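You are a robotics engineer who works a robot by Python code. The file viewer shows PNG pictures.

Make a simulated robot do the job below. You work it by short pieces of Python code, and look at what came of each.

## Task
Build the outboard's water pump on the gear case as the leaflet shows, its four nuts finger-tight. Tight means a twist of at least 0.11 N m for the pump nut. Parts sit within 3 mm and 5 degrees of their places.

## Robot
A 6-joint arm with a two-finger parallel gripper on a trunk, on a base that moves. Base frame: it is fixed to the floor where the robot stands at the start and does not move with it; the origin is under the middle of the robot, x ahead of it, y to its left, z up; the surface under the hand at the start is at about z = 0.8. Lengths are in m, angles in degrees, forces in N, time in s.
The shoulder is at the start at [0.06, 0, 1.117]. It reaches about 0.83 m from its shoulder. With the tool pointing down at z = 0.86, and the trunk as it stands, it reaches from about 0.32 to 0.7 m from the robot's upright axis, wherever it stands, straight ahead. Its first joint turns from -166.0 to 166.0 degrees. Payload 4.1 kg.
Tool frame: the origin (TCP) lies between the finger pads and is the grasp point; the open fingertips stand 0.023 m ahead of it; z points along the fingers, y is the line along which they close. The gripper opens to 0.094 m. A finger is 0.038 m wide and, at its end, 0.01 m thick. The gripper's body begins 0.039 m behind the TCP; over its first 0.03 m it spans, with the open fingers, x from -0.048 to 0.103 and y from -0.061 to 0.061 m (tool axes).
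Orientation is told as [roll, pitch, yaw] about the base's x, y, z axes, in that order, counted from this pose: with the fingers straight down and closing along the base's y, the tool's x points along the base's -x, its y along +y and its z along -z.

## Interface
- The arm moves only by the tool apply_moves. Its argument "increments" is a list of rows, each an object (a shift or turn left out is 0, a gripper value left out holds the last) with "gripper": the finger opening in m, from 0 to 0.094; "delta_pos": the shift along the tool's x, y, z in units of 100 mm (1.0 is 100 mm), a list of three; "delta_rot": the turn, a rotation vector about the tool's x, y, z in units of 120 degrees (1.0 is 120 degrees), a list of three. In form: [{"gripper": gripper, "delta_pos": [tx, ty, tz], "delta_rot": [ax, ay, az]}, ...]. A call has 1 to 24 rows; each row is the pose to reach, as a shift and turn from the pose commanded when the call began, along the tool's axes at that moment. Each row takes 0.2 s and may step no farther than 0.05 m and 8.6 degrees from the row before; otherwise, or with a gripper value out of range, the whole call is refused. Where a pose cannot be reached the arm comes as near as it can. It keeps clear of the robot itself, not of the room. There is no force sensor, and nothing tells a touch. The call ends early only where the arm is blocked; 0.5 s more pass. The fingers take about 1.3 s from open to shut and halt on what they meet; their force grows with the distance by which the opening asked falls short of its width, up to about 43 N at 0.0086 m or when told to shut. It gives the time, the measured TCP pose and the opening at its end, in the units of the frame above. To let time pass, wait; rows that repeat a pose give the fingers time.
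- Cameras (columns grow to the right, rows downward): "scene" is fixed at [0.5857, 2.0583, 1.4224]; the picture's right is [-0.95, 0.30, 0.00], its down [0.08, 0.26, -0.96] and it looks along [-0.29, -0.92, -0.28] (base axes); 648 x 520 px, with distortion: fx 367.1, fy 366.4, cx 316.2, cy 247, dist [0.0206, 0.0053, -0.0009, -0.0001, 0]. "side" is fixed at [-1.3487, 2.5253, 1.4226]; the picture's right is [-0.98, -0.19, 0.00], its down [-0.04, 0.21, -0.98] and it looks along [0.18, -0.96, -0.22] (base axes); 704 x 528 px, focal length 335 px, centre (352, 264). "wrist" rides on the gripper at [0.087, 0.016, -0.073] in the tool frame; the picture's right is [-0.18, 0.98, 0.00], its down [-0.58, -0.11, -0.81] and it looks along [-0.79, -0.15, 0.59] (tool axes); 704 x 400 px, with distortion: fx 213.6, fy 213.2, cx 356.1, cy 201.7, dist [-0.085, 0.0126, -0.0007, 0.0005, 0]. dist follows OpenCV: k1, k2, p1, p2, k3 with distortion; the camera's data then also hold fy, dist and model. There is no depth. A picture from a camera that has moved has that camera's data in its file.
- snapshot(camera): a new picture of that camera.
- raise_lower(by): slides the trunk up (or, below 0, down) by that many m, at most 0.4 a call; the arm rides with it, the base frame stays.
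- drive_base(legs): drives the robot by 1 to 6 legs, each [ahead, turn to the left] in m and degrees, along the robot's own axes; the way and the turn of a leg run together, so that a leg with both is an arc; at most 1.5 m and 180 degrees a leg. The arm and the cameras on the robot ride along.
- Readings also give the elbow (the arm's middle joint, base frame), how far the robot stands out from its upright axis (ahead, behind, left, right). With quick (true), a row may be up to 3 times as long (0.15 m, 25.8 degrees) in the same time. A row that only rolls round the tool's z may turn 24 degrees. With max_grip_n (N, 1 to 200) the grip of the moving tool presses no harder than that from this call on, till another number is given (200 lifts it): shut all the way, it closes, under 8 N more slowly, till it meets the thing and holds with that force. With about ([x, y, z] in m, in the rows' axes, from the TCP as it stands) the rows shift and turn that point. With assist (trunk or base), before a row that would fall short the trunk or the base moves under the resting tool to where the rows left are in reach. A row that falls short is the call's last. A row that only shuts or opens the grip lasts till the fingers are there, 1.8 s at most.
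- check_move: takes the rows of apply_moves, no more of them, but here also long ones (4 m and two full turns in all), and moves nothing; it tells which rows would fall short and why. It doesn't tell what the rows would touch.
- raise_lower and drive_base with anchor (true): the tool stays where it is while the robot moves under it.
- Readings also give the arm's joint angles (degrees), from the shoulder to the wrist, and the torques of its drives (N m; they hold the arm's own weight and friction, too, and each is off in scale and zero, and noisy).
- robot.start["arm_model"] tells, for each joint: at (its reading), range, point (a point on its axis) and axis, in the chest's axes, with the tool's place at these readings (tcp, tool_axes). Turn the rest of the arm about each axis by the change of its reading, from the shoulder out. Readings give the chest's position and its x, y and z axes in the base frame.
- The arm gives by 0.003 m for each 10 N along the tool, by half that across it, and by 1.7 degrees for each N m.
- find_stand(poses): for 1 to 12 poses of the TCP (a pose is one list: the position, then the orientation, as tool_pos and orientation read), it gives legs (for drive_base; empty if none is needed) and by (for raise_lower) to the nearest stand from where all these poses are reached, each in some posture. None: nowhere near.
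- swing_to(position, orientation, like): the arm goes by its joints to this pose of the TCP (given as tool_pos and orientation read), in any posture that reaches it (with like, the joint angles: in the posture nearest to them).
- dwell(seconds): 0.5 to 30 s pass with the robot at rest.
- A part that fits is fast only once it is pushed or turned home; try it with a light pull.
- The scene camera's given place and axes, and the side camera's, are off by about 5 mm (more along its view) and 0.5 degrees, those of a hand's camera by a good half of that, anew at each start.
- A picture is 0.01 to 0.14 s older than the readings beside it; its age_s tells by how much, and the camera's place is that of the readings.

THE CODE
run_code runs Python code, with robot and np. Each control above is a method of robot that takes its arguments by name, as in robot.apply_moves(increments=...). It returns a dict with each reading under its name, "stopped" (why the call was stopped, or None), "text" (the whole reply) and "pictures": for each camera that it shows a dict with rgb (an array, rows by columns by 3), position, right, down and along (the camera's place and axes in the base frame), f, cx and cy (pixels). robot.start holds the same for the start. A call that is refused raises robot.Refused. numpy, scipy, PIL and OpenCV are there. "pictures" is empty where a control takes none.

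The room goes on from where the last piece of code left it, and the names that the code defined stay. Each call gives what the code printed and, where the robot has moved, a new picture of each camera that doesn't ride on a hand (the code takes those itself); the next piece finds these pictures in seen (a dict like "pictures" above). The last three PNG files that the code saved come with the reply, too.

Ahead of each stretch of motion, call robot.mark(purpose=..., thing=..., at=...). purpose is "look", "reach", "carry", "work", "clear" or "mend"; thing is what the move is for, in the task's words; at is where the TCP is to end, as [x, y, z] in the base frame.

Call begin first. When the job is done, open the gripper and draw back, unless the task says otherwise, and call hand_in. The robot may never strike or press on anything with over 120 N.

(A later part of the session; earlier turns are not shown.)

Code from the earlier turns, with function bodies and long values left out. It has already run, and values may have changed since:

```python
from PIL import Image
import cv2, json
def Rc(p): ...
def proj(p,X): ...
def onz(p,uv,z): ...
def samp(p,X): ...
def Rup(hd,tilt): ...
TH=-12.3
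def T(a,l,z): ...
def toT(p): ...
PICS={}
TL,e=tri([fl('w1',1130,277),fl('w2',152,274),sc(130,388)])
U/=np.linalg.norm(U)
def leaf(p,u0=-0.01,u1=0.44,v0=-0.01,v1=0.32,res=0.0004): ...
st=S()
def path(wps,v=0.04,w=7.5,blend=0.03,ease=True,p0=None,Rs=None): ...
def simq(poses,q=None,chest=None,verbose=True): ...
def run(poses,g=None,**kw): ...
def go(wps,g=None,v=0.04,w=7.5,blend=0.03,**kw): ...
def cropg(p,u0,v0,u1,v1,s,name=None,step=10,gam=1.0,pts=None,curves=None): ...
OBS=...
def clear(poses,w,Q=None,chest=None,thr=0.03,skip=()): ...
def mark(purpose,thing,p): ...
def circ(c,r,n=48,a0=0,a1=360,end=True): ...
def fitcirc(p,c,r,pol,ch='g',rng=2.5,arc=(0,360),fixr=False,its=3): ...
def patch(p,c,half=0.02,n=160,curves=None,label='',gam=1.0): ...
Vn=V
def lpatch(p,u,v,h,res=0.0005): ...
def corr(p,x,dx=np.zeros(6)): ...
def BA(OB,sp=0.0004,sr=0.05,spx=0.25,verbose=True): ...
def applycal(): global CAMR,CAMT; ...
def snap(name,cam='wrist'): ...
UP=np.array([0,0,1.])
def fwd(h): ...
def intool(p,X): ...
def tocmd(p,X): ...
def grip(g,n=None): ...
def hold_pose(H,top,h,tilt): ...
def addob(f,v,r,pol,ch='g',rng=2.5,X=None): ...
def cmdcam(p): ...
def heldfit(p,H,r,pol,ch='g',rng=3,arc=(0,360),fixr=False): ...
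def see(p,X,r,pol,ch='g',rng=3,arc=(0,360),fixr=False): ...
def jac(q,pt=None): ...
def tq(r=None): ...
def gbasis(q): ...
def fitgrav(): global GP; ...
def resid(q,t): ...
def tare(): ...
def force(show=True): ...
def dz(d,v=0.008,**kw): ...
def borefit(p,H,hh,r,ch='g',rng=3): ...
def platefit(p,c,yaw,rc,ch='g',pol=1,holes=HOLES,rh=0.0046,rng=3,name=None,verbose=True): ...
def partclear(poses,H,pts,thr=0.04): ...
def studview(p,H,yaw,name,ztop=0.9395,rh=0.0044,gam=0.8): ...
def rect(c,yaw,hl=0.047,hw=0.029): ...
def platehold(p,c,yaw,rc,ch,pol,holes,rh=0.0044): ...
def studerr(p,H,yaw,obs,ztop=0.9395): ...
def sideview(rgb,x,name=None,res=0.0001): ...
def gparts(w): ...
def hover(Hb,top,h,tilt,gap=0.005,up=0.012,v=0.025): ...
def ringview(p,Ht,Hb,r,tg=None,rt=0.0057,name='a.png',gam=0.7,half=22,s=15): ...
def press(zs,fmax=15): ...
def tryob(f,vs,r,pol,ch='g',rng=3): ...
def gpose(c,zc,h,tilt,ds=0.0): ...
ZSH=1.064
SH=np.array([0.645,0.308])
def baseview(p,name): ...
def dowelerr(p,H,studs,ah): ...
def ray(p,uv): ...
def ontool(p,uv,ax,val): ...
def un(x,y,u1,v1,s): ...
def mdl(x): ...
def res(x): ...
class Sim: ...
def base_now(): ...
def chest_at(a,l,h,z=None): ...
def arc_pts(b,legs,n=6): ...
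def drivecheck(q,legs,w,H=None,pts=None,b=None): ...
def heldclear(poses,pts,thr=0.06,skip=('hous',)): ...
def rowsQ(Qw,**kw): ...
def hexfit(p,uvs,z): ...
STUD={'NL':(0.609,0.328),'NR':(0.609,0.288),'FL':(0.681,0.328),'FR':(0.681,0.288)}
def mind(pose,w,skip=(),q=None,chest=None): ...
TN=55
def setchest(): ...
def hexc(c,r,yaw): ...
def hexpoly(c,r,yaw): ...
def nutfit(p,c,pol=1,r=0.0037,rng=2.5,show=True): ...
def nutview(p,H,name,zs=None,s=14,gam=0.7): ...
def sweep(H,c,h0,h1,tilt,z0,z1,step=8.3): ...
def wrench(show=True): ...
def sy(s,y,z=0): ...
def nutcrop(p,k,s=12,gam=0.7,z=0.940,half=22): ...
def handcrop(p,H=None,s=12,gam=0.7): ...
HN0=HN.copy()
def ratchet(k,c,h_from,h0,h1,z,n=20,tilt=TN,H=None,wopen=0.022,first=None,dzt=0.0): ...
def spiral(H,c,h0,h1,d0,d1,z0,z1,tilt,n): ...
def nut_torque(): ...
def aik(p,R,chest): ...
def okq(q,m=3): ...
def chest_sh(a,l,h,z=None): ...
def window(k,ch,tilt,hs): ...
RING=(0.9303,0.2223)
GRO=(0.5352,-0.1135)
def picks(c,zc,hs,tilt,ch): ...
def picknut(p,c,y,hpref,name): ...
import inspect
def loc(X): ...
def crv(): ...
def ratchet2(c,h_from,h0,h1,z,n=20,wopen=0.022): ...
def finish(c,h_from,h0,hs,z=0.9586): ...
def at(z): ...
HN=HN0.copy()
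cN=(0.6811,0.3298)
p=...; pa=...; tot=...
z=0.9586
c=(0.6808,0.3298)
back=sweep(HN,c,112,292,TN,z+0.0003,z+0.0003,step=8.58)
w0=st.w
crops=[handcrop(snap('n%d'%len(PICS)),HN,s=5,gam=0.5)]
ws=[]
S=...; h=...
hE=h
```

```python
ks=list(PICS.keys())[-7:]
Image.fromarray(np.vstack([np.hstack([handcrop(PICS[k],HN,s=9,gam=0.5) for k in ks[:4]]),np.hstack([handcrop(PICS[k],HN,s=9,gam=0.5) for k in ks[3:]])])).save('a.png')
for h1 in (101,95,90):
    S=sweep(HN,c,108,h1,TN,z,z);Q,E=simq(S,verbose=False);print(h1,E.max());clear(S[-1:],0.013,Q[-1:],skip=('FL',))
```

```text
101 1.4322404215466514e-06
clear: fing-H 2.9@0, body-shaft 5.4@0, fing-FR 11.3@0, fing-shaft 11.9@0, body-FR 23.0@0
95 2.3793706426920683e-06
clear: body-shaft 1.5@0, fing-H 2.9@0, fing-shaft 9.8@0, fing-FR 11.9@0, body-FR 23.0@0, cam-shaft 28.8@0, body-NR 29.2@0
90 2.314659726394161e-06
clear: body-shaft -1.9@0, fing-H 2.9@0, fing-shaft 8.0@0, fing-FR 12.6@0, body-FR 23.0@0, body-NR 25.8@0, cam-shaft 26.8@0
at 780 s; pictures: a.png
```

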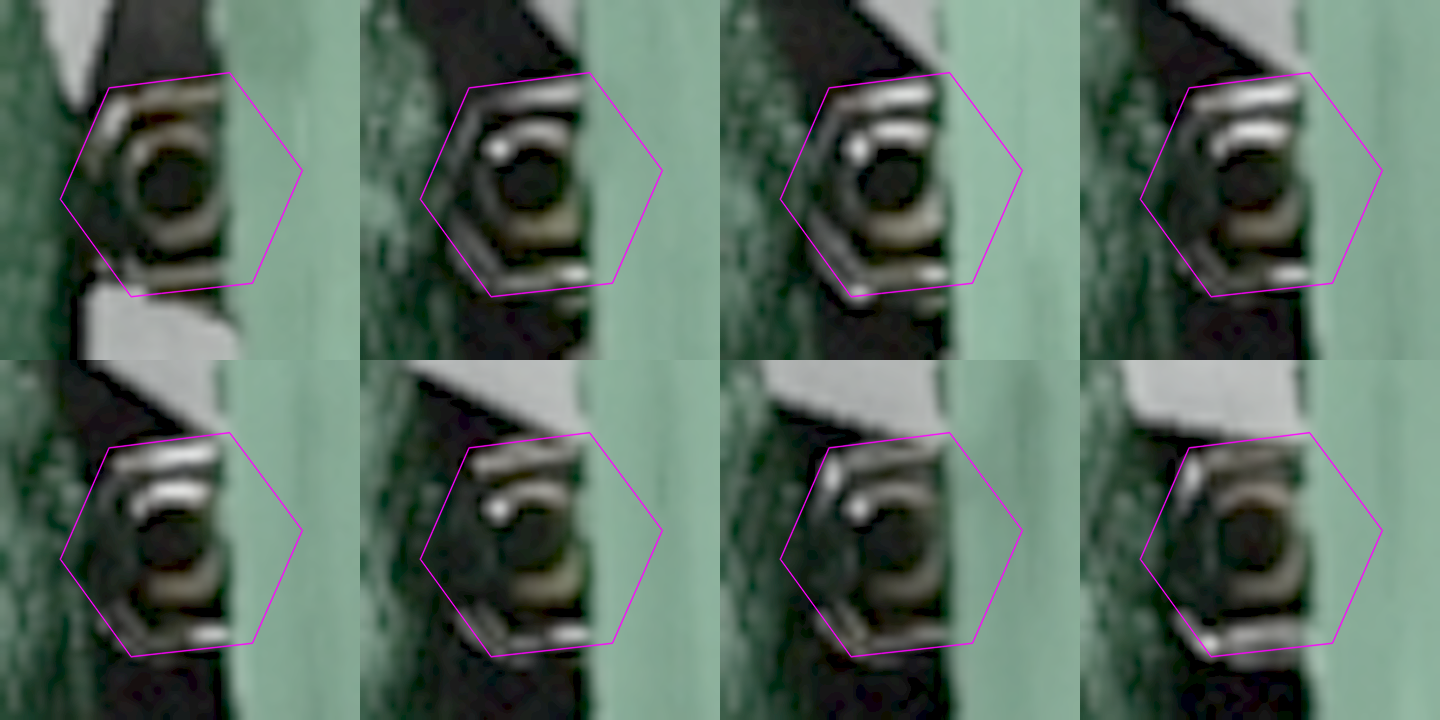

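```python
run(sweep(HN,c,108,102,TN,z,z)[-1:]);nut_torque()
p=snap('n%d'%len(PICS));Image.fromarray(handcrop(p,HN,s=9,gam=0.5)).save('a.png')
```

```text
t 780.2 T [0.6829 0.3225 0.9587] err mm [ 0.7 -0.9  0.1] rot [0.1  0.23 0.53] w 0.0125 q [ -6.2  41.2 107.5  49.9  72.8  29.3] tq [0.11, -15.35, 0.39, -5.56, 1.1, 0.22, 0.23] cz 1.1176
   F [-2.6  0.9  1.1] twist 0.337 w 0.0125
at 780 s; pictures: scene, side, a.png
```

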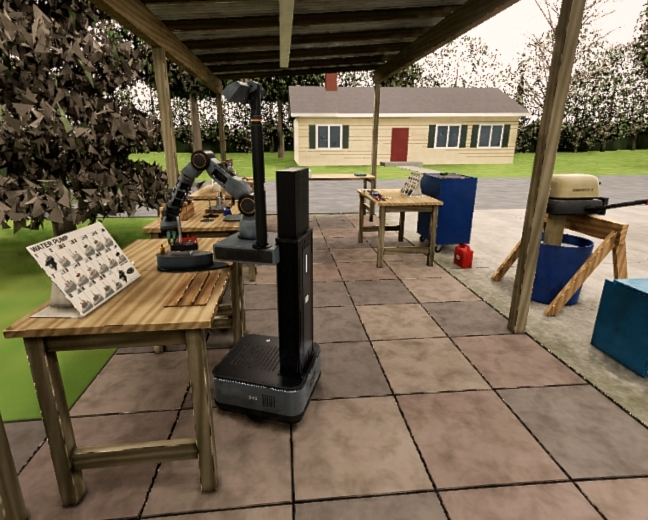

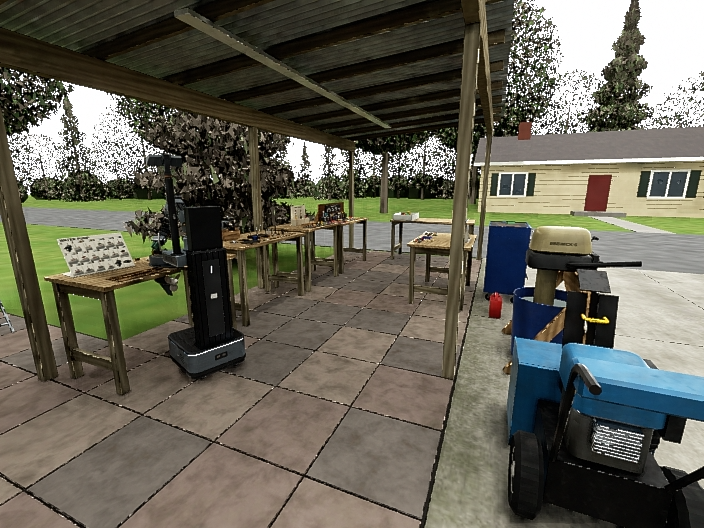

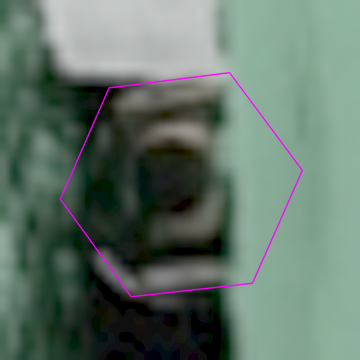

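```python
back=sweep(HN,c,102,162,TN,z+0.0003,z+0.0003,step=8.58)
run([(st.p,st.R)]+back+[back[-1]],g=[0.022]*(1+len(back))+[0.0],max_grip_n=26)
nut_torque();w0=st.w;crops=[handcrop(snap('n%d'%len(PICS)),HN,s=6,gam=0.5)];h=162;ws=[]
for h1 in [154,147,140,133,126]:
    S=sweep(HN,c,h,h1,TN,z,z,step=8.58)
    run(S[-1:]);h=h1
    tw=nut_torque();ws.append(st.w);crops.append(handcrop(snap('n%d'%len(PICS)),HN,s=6,gam=0.5))
    if st.w>=max(0.0127,min(ws+[w0])+0.00045): break
hE=h;print(hE,w0,ws)
Image.fromarray(np.hstack(crops)).save('a.png')
```

```text
t 783.8 T [0.6866 0.3272 0.959 ] err mm [-0.5 -0.6  0.1] rot [ 0.1  -0.06  0.24] w 0.0126 q [-19.8  53.6  81.5  14.1  98.4  12. ] tq [-0.69, -17.4, 0.37, -5.54, 0.42, 0.83, 0.12] cz 1.1176
   F [-0.2 -0.3  0.9] twist 0.078 w 0.0126
t 784.4 T [0.6871 0.3256 0.9582] err mm [ 0.4 -1.4 -0.4] rot [ 0.07 -0.18  0.35] w 0.0127 q [-17.7  52.5  83.8  18.7  96.1  15.6] tq [0.27, -17.3, 0.49, -5.52, 0.23, 1.09, 0.24] cz 1.1176
   F [ 0.5  1.8 -0.5] twist 0.227 w 0.0127
t 785.0 T [0.6868 0.3243 0.9585] err mm [ 0.4 -1.9 -0.1] rot [ 0.08 -0.08 -0.06] w 0.0131 q [-15.8  51.4  86.   22.9  93.8  18.7] tq [-0.37, -17.54, 0.41, -5.26, 0.63, 0.76, 0.24] cz 1.1176
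   F [-0.2  0.   0.7] twist 0.282 w 0.0131
147 0.0126 [0.0127, 0.0131]
at 785 s; pictures: scene, side, a.png
```

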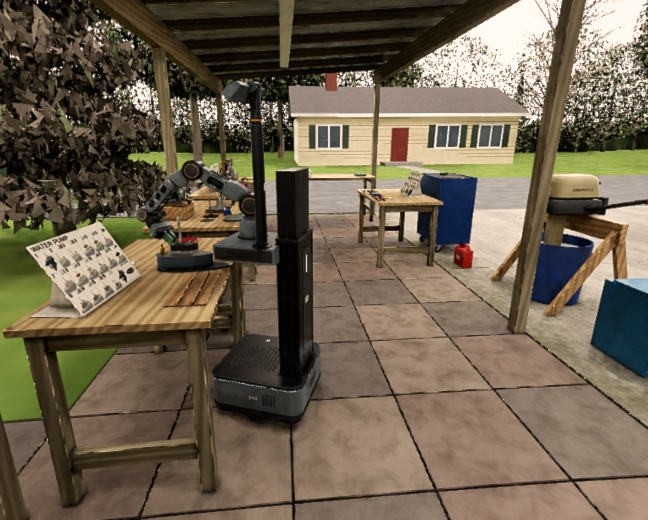

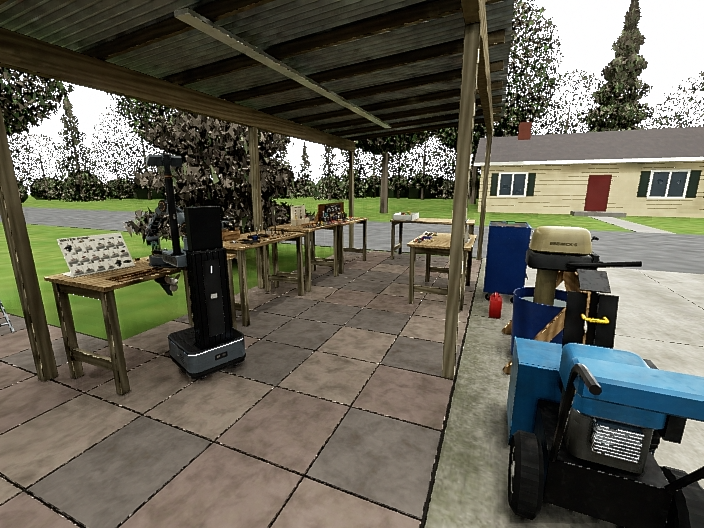

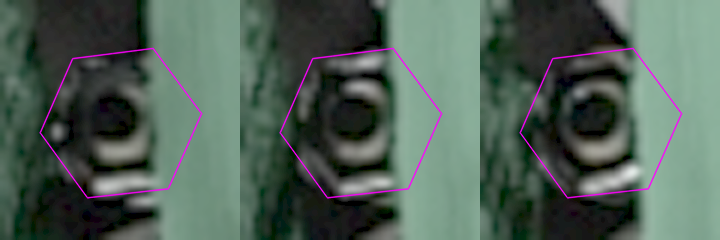

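```python
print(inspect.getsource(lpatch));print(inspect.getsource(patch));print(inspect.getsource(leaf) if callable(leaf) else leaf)
Image.fromarray(np.vstack([np.hstack([PICS['w0']['rgb'],PICS['w1']['rgb']]),np.hstack([PICS['w2']['rgb'],PICS['w3']['rgb']])])).save('a.png')
```

```text
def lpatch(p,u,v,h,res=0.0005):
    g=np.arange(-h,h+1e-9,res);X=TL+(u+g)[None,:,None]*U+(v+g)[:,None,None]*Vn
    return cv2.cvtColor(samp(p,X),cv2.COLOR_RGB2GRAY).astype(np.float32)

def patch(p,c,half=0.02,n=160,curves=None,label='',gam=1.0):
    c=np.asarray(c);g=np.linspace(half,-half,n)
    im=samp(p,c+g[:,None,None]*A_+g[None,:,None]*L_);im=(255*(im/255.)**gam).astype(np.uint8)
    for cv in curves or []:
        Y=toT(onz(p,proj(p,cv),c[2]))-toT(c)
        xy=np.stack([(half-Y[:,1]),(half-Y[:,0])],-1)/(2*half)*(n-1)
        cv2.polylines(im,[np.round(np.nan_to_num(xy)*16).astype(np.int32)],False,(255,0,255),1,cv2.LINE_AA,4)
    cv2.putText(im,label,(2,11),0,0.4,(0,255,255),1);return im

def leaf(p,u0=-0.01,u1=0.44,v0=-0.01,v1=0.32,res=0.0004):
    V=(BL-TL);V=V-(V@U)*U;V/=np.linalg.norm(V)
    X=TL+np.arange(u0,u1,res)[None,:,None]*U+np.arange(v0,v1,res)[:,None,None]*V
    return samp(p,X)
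at 785 s; pictures: a.png
```

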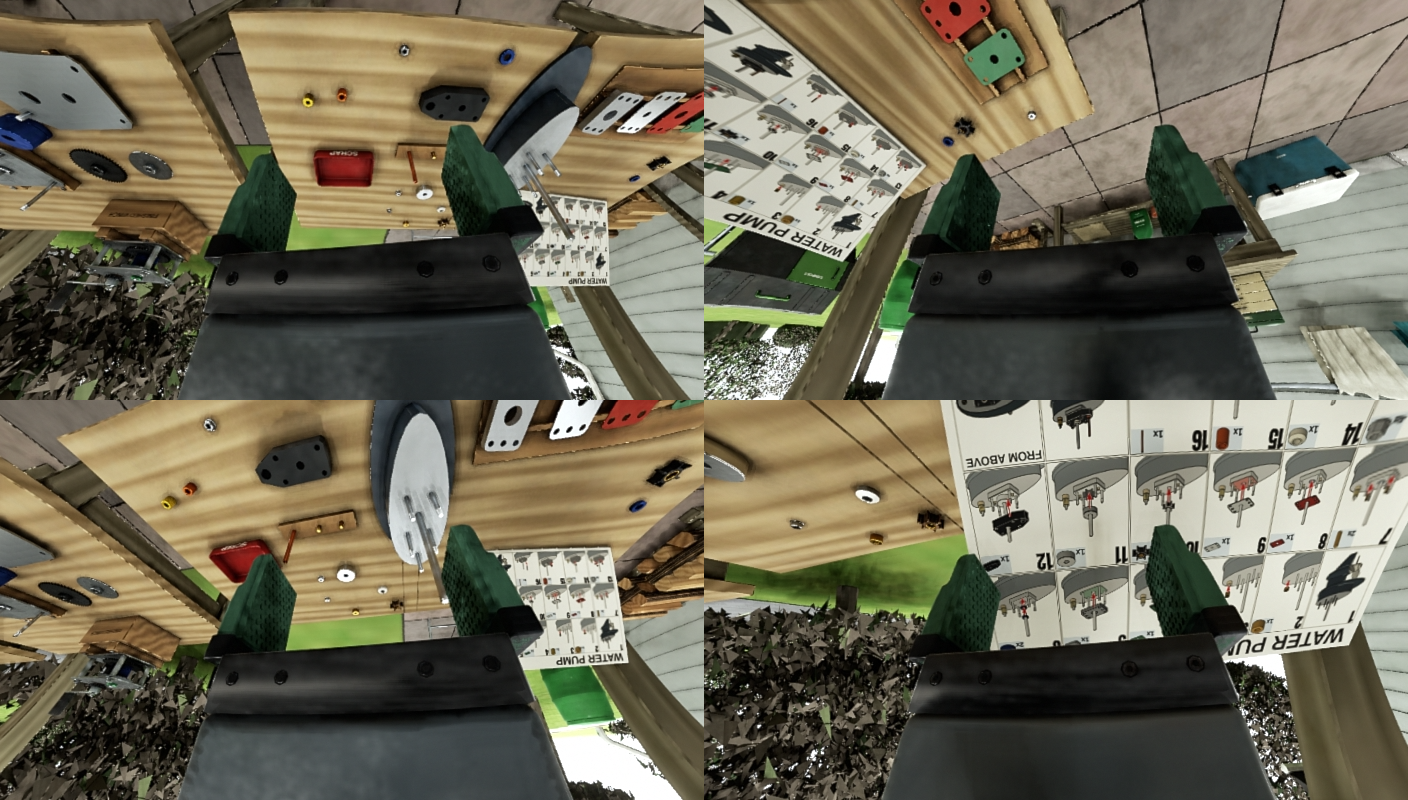

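```python
def best(u,v,n=3):
    X=TL+u*U+v*Vn;out=[]
    for k,pp in PICS.items():
        if 'cp' not in pp or pp['rgb'].shape[0]!=400: continue
        Xs=np.array([X+du*U+dv*Vn for du in(-0.03,0.03) for dv in (-0.04,0.04)]);uv=proj(pp,Xs)
        Y=(Xs-pp['position'])@Rc(pp).T
        if not np.isfinite(uv).all() or (np.hypot(Y[:,0],Y[:,1])/Y[:,2]).max()>2.2: continue
        if (uv[:,0]<0).any() or (uv[:,0]>703).any() or (uv[:,1]<0).any() or (uv[:,1]>399).any(): continue
        if ((uv[:,0]>195)&(uv[:,0]<560)&(uv[:,1]>235)).any(): continue
        e1=uv[2]-uv[0];e2=uv[1]-uv[0];out.append((abs(e1[0]*e2[1]-e1[1]*e2[0]),k))
    out.sort(reverse=True);return out[:n]
rows=[]
for u in (0.04,0.11,0.18,0.25,0.32,0.39):
    bb=best(u,0.255,2);print(u,bb)
    rows.append(np.vstack([leaf(PICS[k],u-0.042,u+0.042,0.2,0.31,0.0003)[:360,:275] for s,k in bb]))
Image.fromarray(np.hstack(rows)).save('a.png')
```

```text
0.04 [(np.float64(7682.210732710782), 'w56'), (np.float64(2383.520158741514), 'n145')]
0.11 [(np.float64(2440.0528313080413), 'w88'), (np.float64(2437.8181831338397), 'w87')]
0.18 [(np.float64(3335.4972934526477), 'w34'), (np.float64(3317.966506308123), 'w33')]
0.25 [(np.float64(3108.855386777128), 'w103'), (np.float64(3075.8562762435104), 'w103a')]
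0.32 [(np.float64(7098.870613395622), 'n252'), (np.float64(6837.953650481672), 'n246')]
0.39 [(np.float64(6392.31954879169), 'n250'), (np.float64(6305.109397766395), 'n249')]
at 785 s; pictures: a.png
```

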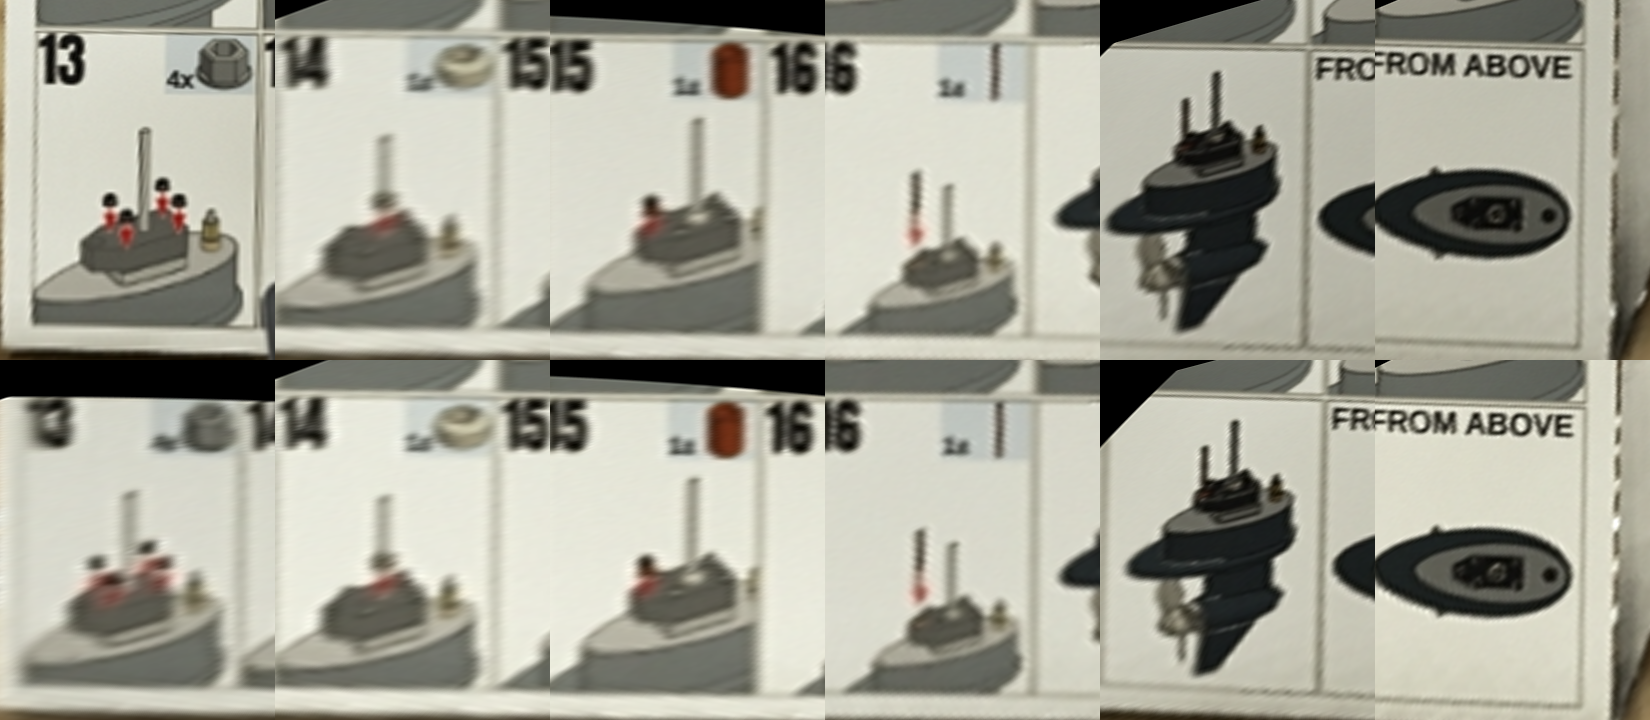

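```python
def views(X,n=6,rad=0.02,minsep=12):
    out=[]
    for k,pp in PICS.items():
        if 'cp' not in pp or pp['rgb'].shape[0]!=400: continue
        uv=proj(pp,X);Y=(X-pp['position'])@Rc(pp).T
        if not np.isfinite(uv).all() or np.hypot(Y[0],Y[1])/Y[2]>1.9: continue
        if not(20<uv[0]<684 and 20<uv[1]<380) or (195<uv[0]<560 and uv[1]>225): continue
        out.append((Y[2],k,uv,(X-pp['position'])/np.linalg.norm(Y)))
    out.sort(key=lambda x:x[0]);sel=[]
    for o in out:
        if all(np.degrees(np.arccos(np.clip(o[3]@s[3],-1,1)))>minsep for s in sel): sel.append(o)
    return sel[:n]
def sideim(p,X,half=0.022,n=280,curves=None,gam=1.0,label=''):
    d=X-p['position'];d/=np.linalg.norm(d);r=np.cross(d,UP);r/=np.linalg.norm(r);u=np.cross(r,d)
    g=np.linspace(-half,half,n);im=samp(p,X+g[None,:,None]*r-g[:,None,None]*u);im=(255*(im/255.)**gam).astype(np.uint8).copy()
    for cv_ in curves or []:
        Y=cv_-p['position'];Y=Y*(((X-p['position'])@d)/(Y@d))[:,None]+p['position']-X
        xy=np.stack([Y@r+half,half-Y@u],-1)/(2*half)*(n-1)
        cv2.polylines(im,[np.round(xy*16).astype(np.int32)],False,(255,0,255),1,cv2.LINE_AA,4)
    cv2.putText(im,label+' el %d'%np.degrees(np.arcsin(-d[2])),(2,11),0,0.4,(0,255,255),1);return im
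X=T(*RING,0.806);vs=views(X,5)
cvs=[circ(T(*RING,0.811),0.0063)[0],circ(T(*RING,0.807),0.014)[0],circ(T(*RING,0.799),0.014)[0]]
r1=np.hstack([sideim(PICS[k],X,label=k) for z_,k,uv,d in vs]);r2=np.hstack([sideim(PICS[k],X,curves=cvs,label=k) for z_,k,uv,d in vs])
Image.fromarray(np.vstack([r1,r2])).save('a.png')
X=T(*GRO,0.81);vs=views(X,5)
cvs=[circ(T(*GRO,0.8212),0.0046)[0],circ(T(*GRO,0.8212),0.0085)[0],circ(T(*GRO,0.799),0.0085)[0]]
r1=np.hstack([sideim(PICS[k],X,label=k) for z_,k,uv,d in vs]);r2=np.hstack([sideim(PICS[k],X,curves=cvs,label=k) for z_,k,uv,d in vs])
Image.fromarray(np.vstack([r1,r2])).save('b.png')
```

```text
at 785 s; pictures: a.png, b.png
```

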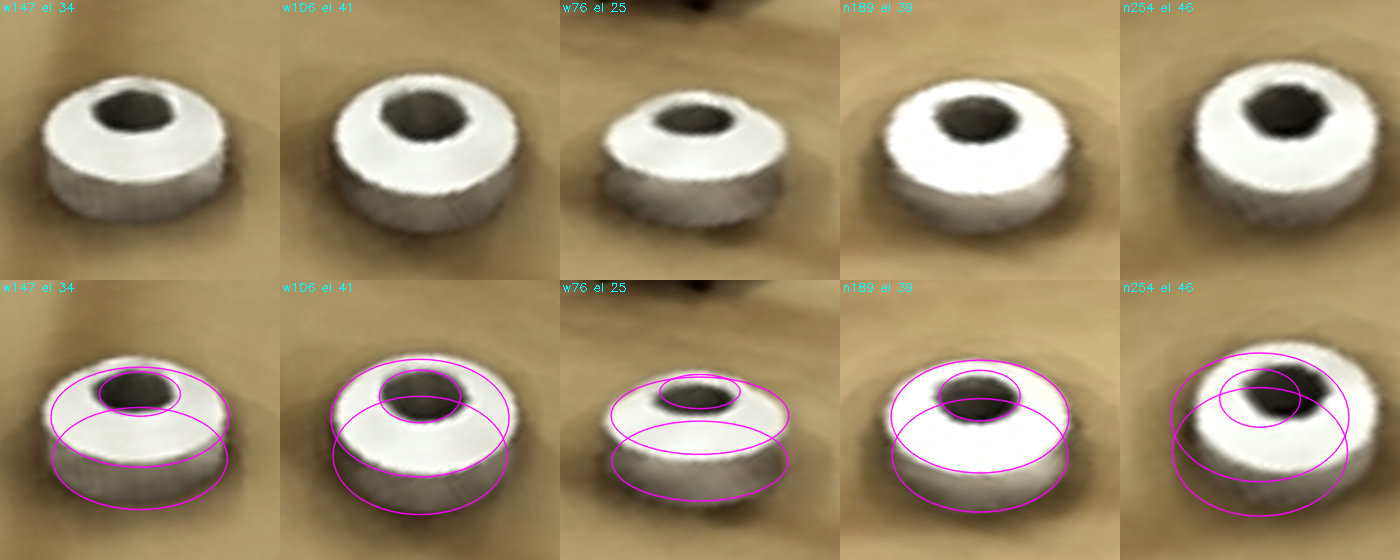

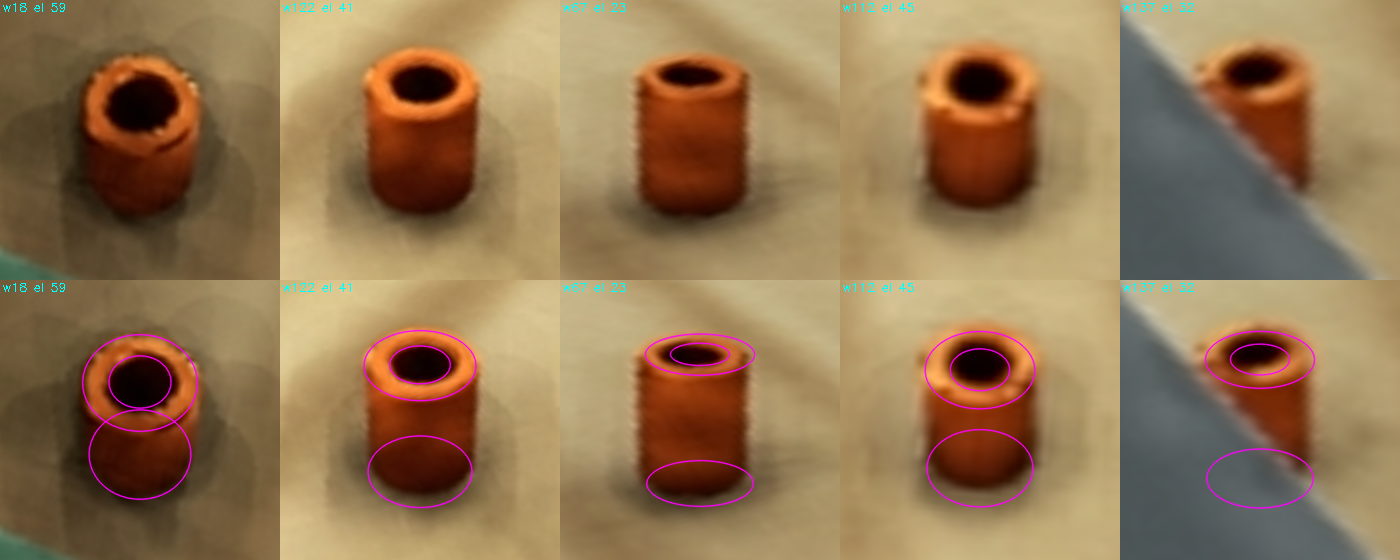

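```python
OBS['worn']=('c',1.02,0.26,0.026,0.83)
TR=65;hR=45
ph,Rh=gpose(RING,0.8015+0.016,hR,TR,0)
PP=[(st.p,st.R)]+path([(st.p+UP*0.035+T(0.008,-0.003,0),st.R),(T(0.78,0.275,1.0),Rup(TH+105,58)),(T(0.89,0.21,0.92),Rup(TH+55,TR)),(ph+UP*0.02,Rh),(ph,Rh)],v=0.042,w=8,blend=0.02)+[(ph,Rh)]
G=[0.022]*4+[0.042]*(len(PP)-4)
Q,E=simq(PP);clear(PP,G,Q,skip=('FL',));clear(PP[2:],G[2:],Q[2:])
pg,Rg=gpose(RING,0.8015,hR,TR,0);clear([(pg,Rg)],0.042,Q[-1:])
for h in (75,90,105):
    S=[gpose(SH,zc,h,TR,0) for zc in np.linspace(1.075,0.93,12)]
    Q2,E2=simq(S,q=aik(*S[0],st.chest));clear(S,0.028,Q2,thr=0.02);clear(S[-1:],0.035,Q2[-1:],thr=0.02)
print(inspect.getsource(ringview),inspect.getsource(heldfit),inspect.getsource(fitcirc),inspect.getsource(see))
```

```text
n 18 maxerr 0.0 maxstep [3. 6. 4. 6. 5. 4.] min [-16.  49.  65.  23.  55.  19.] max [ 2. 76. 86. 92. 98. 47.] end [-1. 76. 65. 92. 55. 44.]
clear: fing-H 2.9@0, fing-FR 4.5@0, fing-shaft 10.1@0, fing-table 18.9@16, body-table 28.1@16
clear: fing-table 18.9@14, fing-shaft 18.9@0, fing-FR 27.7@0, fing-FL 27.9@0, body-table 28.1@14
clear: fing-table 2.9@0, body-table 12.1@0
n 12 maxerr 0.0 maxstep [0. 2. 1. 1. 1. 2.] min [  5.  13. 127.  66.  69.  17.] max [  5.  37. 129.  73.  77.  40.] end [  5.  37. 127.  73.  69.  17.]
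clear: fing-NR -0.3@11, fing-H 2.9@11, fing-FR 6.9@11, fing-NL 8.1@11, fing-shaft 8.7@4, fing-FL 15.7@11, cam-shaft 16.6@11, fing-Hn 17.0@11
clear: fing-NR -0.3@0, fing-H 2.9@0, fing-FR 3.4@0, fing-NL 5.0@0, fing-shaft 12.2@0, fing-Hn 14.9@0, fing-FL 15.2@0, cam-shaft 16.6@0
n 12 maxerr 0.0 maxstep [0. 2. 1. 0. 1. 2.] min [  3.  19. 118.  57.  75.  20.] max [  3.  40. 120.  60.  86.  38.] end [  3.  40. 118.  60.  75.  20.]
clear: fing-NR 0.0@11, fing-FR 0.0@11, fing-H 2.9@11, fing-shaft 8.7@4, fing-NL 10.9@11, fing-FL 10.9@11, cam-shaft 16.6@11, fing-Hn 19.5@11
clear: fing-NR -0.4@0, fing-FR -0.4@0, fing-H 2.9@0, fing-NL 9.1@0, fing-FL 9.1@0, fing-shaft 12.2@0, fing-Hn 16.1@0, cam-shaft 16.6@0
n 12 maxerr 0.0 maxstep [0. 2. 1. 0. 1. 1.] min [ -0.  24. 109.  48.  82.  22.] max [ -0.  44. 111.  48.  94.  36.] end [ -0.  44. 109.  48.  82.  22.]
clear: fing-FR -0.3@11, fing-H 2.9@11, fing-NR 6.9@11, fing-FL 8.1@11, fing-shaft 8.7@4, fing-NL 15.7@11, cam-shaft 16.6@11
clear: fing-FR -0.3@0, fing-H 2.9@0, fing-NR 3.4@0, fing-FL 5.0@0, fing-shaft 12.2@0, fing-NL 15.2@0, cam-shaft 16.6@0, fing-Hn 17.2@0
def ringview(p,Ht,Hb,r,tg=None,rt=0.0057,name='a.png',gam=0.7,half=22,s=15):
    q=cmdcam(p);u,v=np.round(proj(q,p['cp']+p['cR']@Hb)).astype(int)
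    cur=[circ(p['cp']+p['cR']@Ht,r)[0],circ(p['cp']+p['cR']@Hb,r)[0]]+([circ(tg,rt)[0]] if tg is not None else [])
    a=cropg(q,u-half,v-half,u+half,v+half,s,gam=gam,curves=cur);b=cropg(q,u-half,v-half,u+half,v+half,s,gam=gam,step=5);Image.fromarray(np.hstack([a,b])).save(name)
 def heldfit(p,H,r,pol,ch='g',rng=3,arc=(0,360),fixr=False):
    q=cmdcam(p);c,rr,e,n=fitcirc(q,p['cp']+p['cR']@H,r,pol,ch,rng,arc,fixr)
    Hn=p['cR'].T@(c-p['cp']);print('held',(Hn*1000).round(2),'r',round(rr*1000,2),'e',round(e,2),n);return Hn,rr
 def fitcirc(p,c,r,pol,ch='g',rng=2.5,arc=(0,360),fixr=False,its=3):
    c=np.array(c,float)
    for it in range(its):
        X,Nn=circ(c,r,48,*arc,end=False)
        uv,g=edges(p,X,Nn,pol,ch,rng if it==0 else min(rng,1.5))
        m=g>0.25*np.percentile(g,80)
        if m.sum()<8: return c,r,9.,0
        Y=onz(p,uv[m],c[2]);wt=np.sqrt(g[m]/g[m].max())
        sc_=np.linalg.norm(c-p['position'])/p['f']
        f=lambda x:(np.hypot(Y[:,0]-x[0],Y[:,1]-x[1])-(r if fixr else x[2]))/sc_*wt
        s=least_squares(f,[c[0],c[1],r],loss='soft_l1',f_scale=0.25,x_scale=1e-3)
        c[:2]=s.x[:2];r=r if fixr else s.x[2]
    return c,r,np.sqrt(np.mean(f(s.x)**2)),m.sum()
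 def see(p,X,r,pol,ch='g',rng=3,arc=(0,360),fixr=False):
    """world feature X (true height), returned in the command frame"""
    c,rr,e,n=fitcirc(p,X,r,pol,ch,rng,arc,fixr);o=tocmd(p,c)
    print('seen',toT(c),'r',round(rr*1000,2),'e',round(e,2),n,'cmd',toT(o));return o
at 785 s; pictures: none, as the robot has not moved
```

```python
for k in STUD:
    OBS[k]=('c',*STUD[k],0.0076,0.9367);OBS['s'+k]=('c',*STUD[k],0.0032,0.9412)
for w in (0.0275,0.035):
    S=[gpose(SH,0.931,90,TR,0)];clear(S,w,[aik(*S[0],st.chest)],thr=0.012)
mark('reach','white ring',pg)
run(PP,g=G)
p=snap('w154')
c,rr,e,n=fitcirc(p,T(*RING,0.811),0.0063,1,'g',3);print(toT(c),rr,e,n)
c2,rr2,e2,n2=fitcirc(p,T(*RING,0.807),0.014,-1,'b',3);print(toT(c2),rr2,e2,n2)
u,v=np.round(proj(p,c)).astype(int)
Image.fromarray(cropg(p,u-45,v-40,u+45,v+40,9,step=0,curves=[circ(c,rr)[0],circ(c2,rr2)[0]])).save('a.png')
Image.fromarray(p['rgb']).save('b.png')
```

```text
clear: fing-H 3.9@0, fing-NR 4.1@0, fing-FR 4.1@0, fing-sNR 5.4@0, fing-sFR 5.4@0, fing-shaft 8.5@0
clear: fing-sNR 1.7@0, fing-sFR 1.7@0, fing-NR 2.1@0, fing-FR 2.1@0, fing-H 3.9@0, fing-NL 11.5@0, fing-FL 11.5@0
t 789.1 T [0.9206 0.2106 0.8428] err mm [-0.7 -2.6 -1.6] rot [-0.18  0.36 -0.21] w 0.0417 q [-0.3 76.1 64.9 91.9 55.1 44.2] tq [-0.74, -21.05, 0.47, -6.2, 0.84, 0.7, 0.03] cz 1.1176
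[0.9303 0.2226 0.811 ] 0.006924216177971661 0.33344236386853554 48
[0.9301 0.2225 0.807 ] 0.01419392888799074 0.12092591582511032 45
at 789 s; pictures: scene, side, a.png, b.png
```

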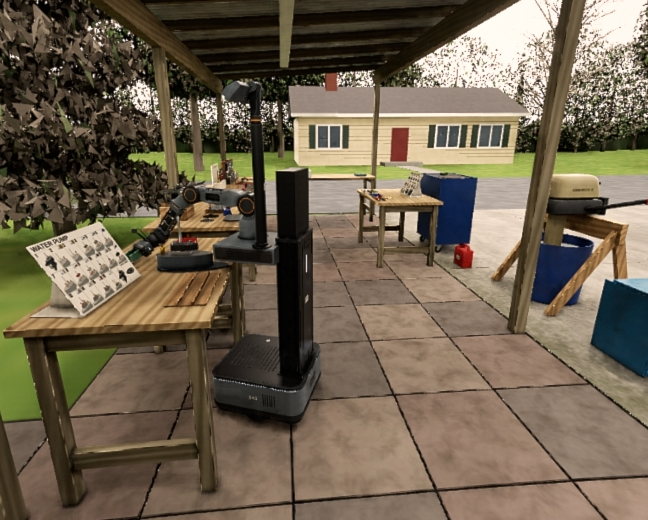

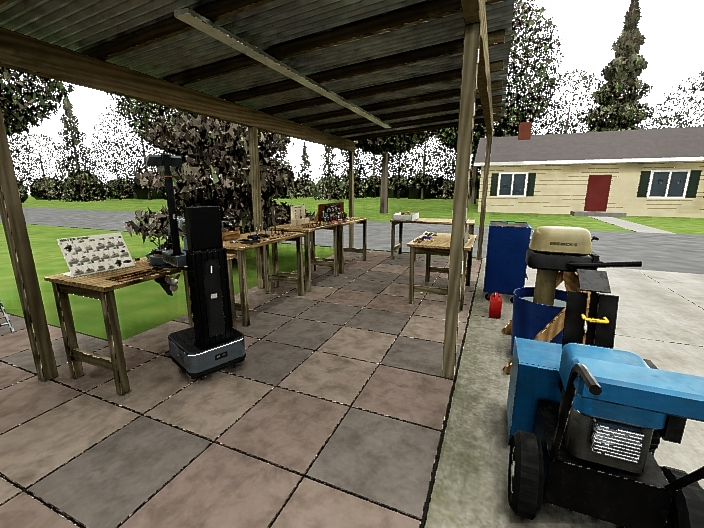

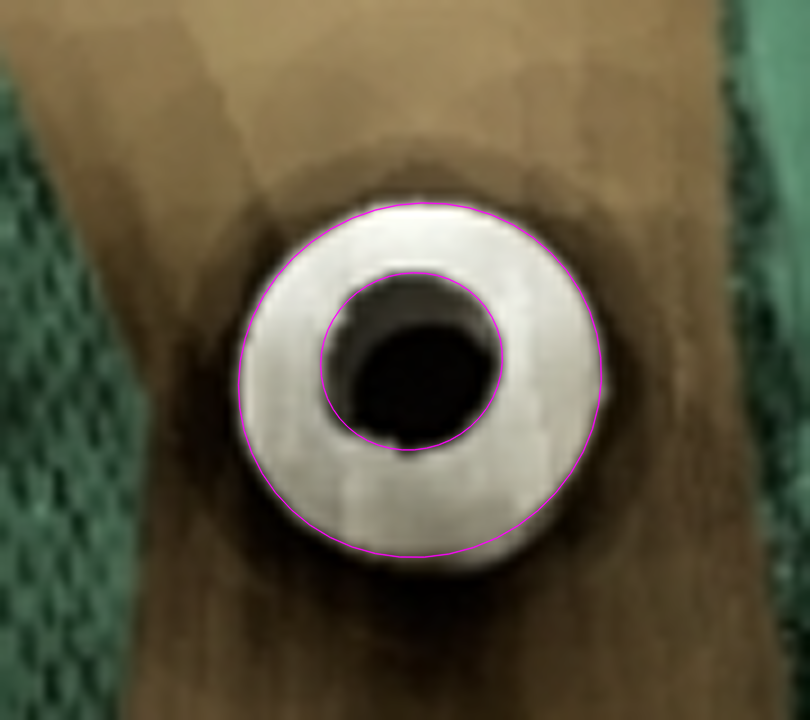

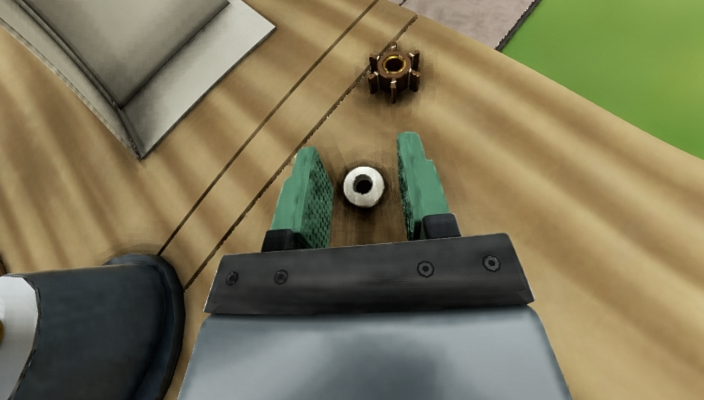

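```python
cc=toT(tocmd(p,c2));print(cc)
pg,Rg=gpose(cc[:2]-np.array([0.0,0.0006]),0.8032,hR,TR,0)
go([(pg,Rg)],v=0.01)
p=snap('w155');c2,rr2,e2,n2=fitcirc(p,T(*RING,0.807),0.0142,-1,'b',3);H=intool(p,c2);print(H*1000,toT(c2),rr2)
if abs(H[1])<0.0025:
    grip(0.0,20);p=snap('w156')
    c,rr,e,n=fitcirc(p,T(*RING,0.811),0.0068,1,'g',3);print(toT(c),rr,e,n);HRg=intool(p,c);print(HRg*1000)
u,v=np.round(proj(p,c)).astype(int)
Image.fromarray(cropg(p,u-45,v-40,u+45,v+40,9,step=0,curves=[circ(c,rr)[0],circ(c-UP*0.012,0.0063)[0]])).save('a.png')
```

```text
[0.93   0.2257 0.8091]
t 789.8 T [0.92   0.2151 0.8295] err mm [-0.9 -0.9 -0.6] rot [-0.18  0.36 -0.31] w 0.0417 q [-0.7 78.1 63.3 92.6 54.9 43.6] tq [-0.57, -21.41, 0.35, -6.44, 0.83, 0.77, 0.03] cz 1.1176
[-14.8225  -0.2003  20.0084] [0.9299 0.2219 0.807 ] 0.013944753717362743
t 791.5 T [0.921  0.2144 0.8285] err mm [ 0.1 -1.6 -1.6] rot [-0.11  0.17 -0.3 ] w 0.0263 q [-0.6 78.  63.6 92.7 54.9 43.3] tq [0.04, -20.19, 0.39, -6.7, 0.65, 0.87, 0.12] cz 1.1176
[0.9304 0.2235 0.811 ] 0.0069668566174930875 0.4038780086723152 44
[-12.9608  -0.4082  20.5804]
at 792 s; pictures: scene, side, a.png
```

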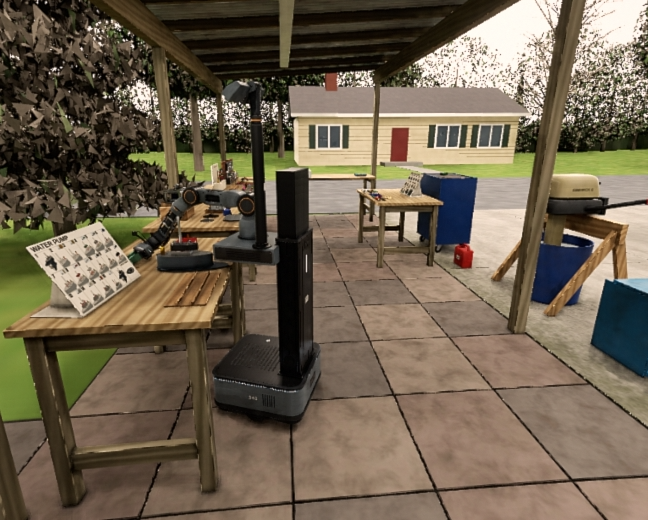

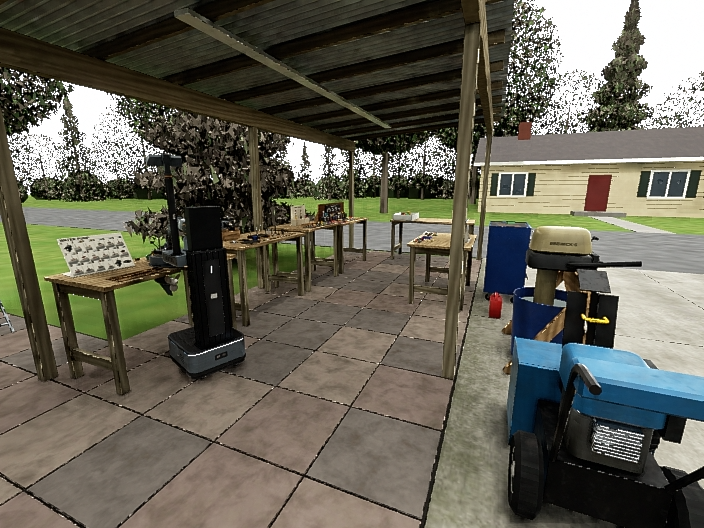

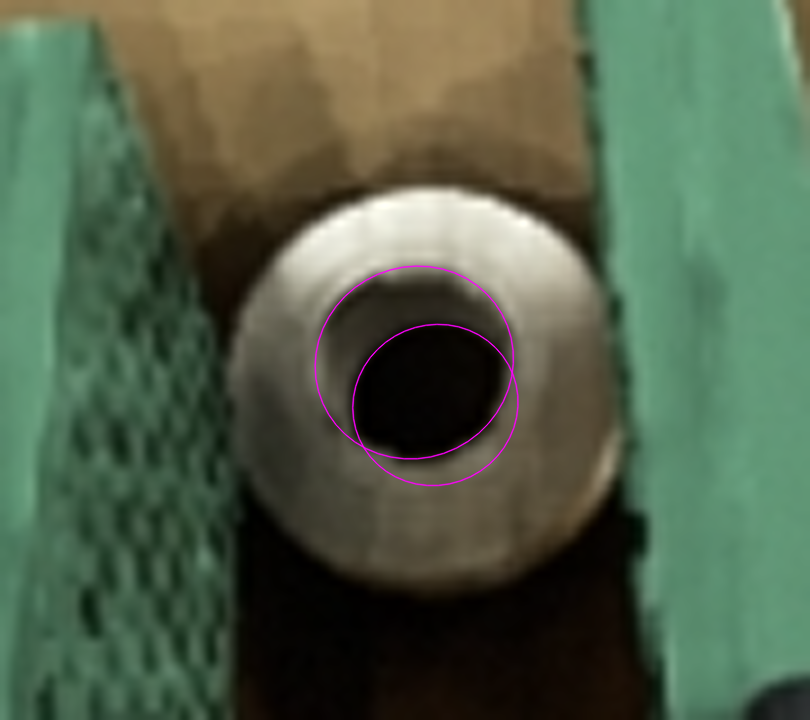

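```python
upT=st.R.T@UP
Ht=HRg.copy();Hb=HRg-upT*0.012
p2,R2=hold_pose(Hb,T(*SH,ZSH+0.005),90,TR)
PP=path([(st.p+UP*0.06+T(-0.015,0,0),Rup(TH+48,TR)),(T(0.76,0.27,1.08),Rup(TH+78,TR)),(p2+T(0.025,0,0.02),R2),(p2+UP*0.012,R2)],v=0.042,w=8,blend=0.02)+[(p2+UP*0.003,R2),(p2,R2)]
Q,E=simq(PP);clear(PP,0.0263,Q,thr=0.04)
print(np.array([toT(a+b_@Hb) for a,b_ in PP[-7:]]))
assert E.max()<1
mark('carry','white ring',hold_pose(Hb,T(*SH,0.9275),90,TR)[0])
run(PP);st.tare=np.zeros(6);force()
p=snap('w157')
tg=T(*SH,ZSH+p['cp'][2]-p['mp'][2]);ringview(p,Ht,Hb,0.0063,tg,0.00585,'a.png',half=25,s=14)
Image.fromarray(p['rgb']).save('b.png')
```

```text
n 14 maxerr 0.0 maxstep [1. 7. 6. 4. 4. 2.] min [-0. 17. 67. 56. 56. 38.] max [  3.  75. 119.  92.  87.  46.] end [  3.  19. 119.  57.  86.  38.]
clear: fing-shaft 13.3@13, fing-table 23.8@0, body-table 33.0@0
[[0.7684 0.2807 1.0388]
 [0.7359 0.2902 1.0594]
 [0.7    0.2999 1.0755]
 [0.6637 0.3073 1.085 ]
 [0.645  0.308  1.081 ]
 [0.645  0.308  1.072 ]
 [0.645  0.308  1.069 ]]
t 794.8 T [0.6459 0.2938 1.1027] err mm [ 0.5 -1.   1.3] rot [-0.11 -0.02 -0.29] w 0.0263 q [  3.   18.8 119.   56.6  85.7  38.3] tq [-0.65, -10.7, 0.43, -5.63, 0.89, 0.79, 0.03] cz 1.1176
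   force on tool (a,l,z) [-0.5 -0.3  0.5] res [-0.04  0.25  0.15  0.06 -0.1  -0.05]
at 795 s; pictures: scene, side, a.png, b.png
```

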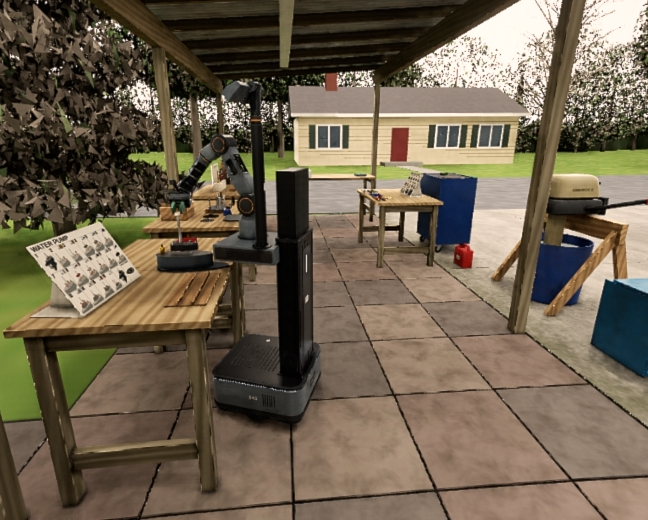

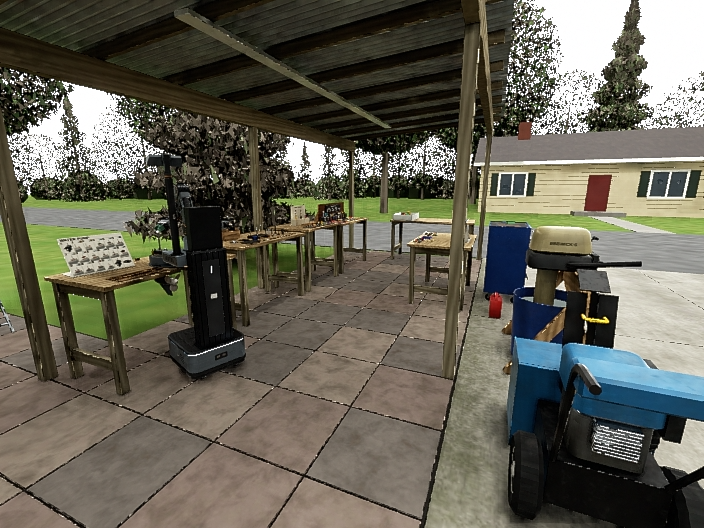

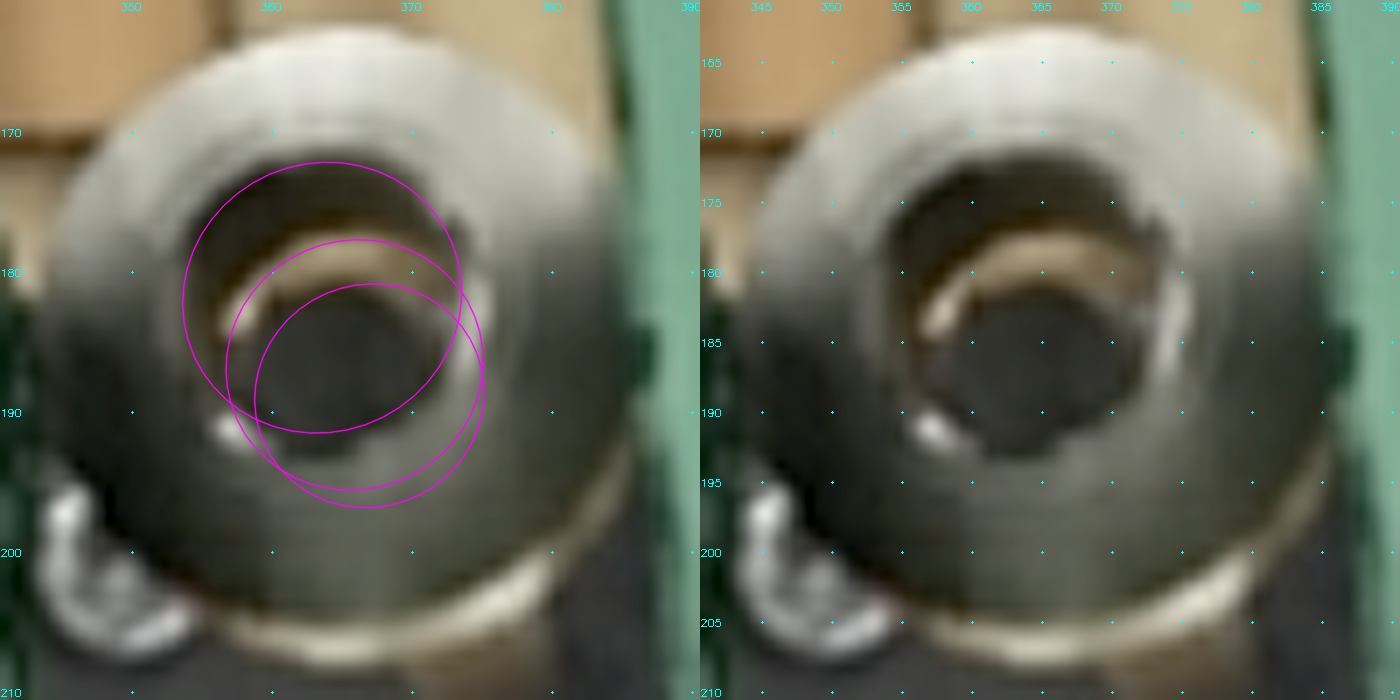

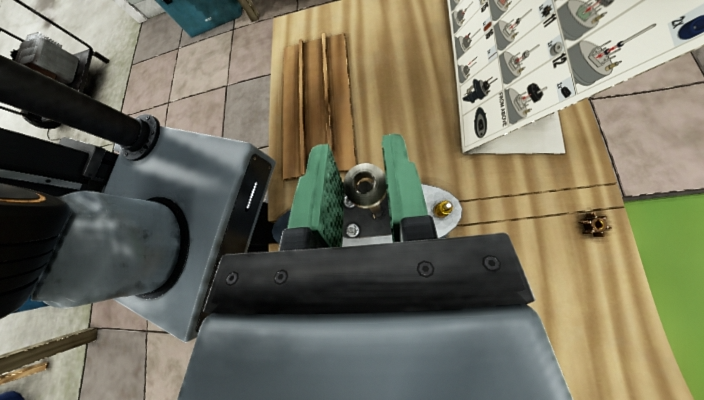

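```python
q=cmdcam(p)
c,rr,e,n=fitcirc(q,onz(q,np.array([364.6,189.2]),tg[2]),0.00585,1,'r',2,(35,150),fixr=True);print(toT(c),e,n,proj(q,c))
cb,rb,e,n=fitcirc(q,p['cp']+p['cR']@Hb,0.0063,-1,'r',2,(50,175),fixr=True);print(toT(cb),e,n,proj(q,cb))
Hb2=p['cR'].T@(cb-p['cp']);print(Hb2*1000,Hb*1000)
print('shift',toT(c-cb)*1000)
ringview(p,Ht,Hb2,0.0063,c,0.00585,'a.png',half=25,s=14)
```

```text
[0.6432 0.3084 1.0627] 0.22410202636660137 47 [364.2285 188.4374]
[0.6447 0.3083 1.069 ] 0.0804726417336875 44 [365.2798 186.1277]
[-23.7115  -0.7186  25.92  ] [-23.8365  -0.4082  25.6518]
shift [-1.5266  0.1275 -6.2558]
at 795 s; pictures: a.png
```

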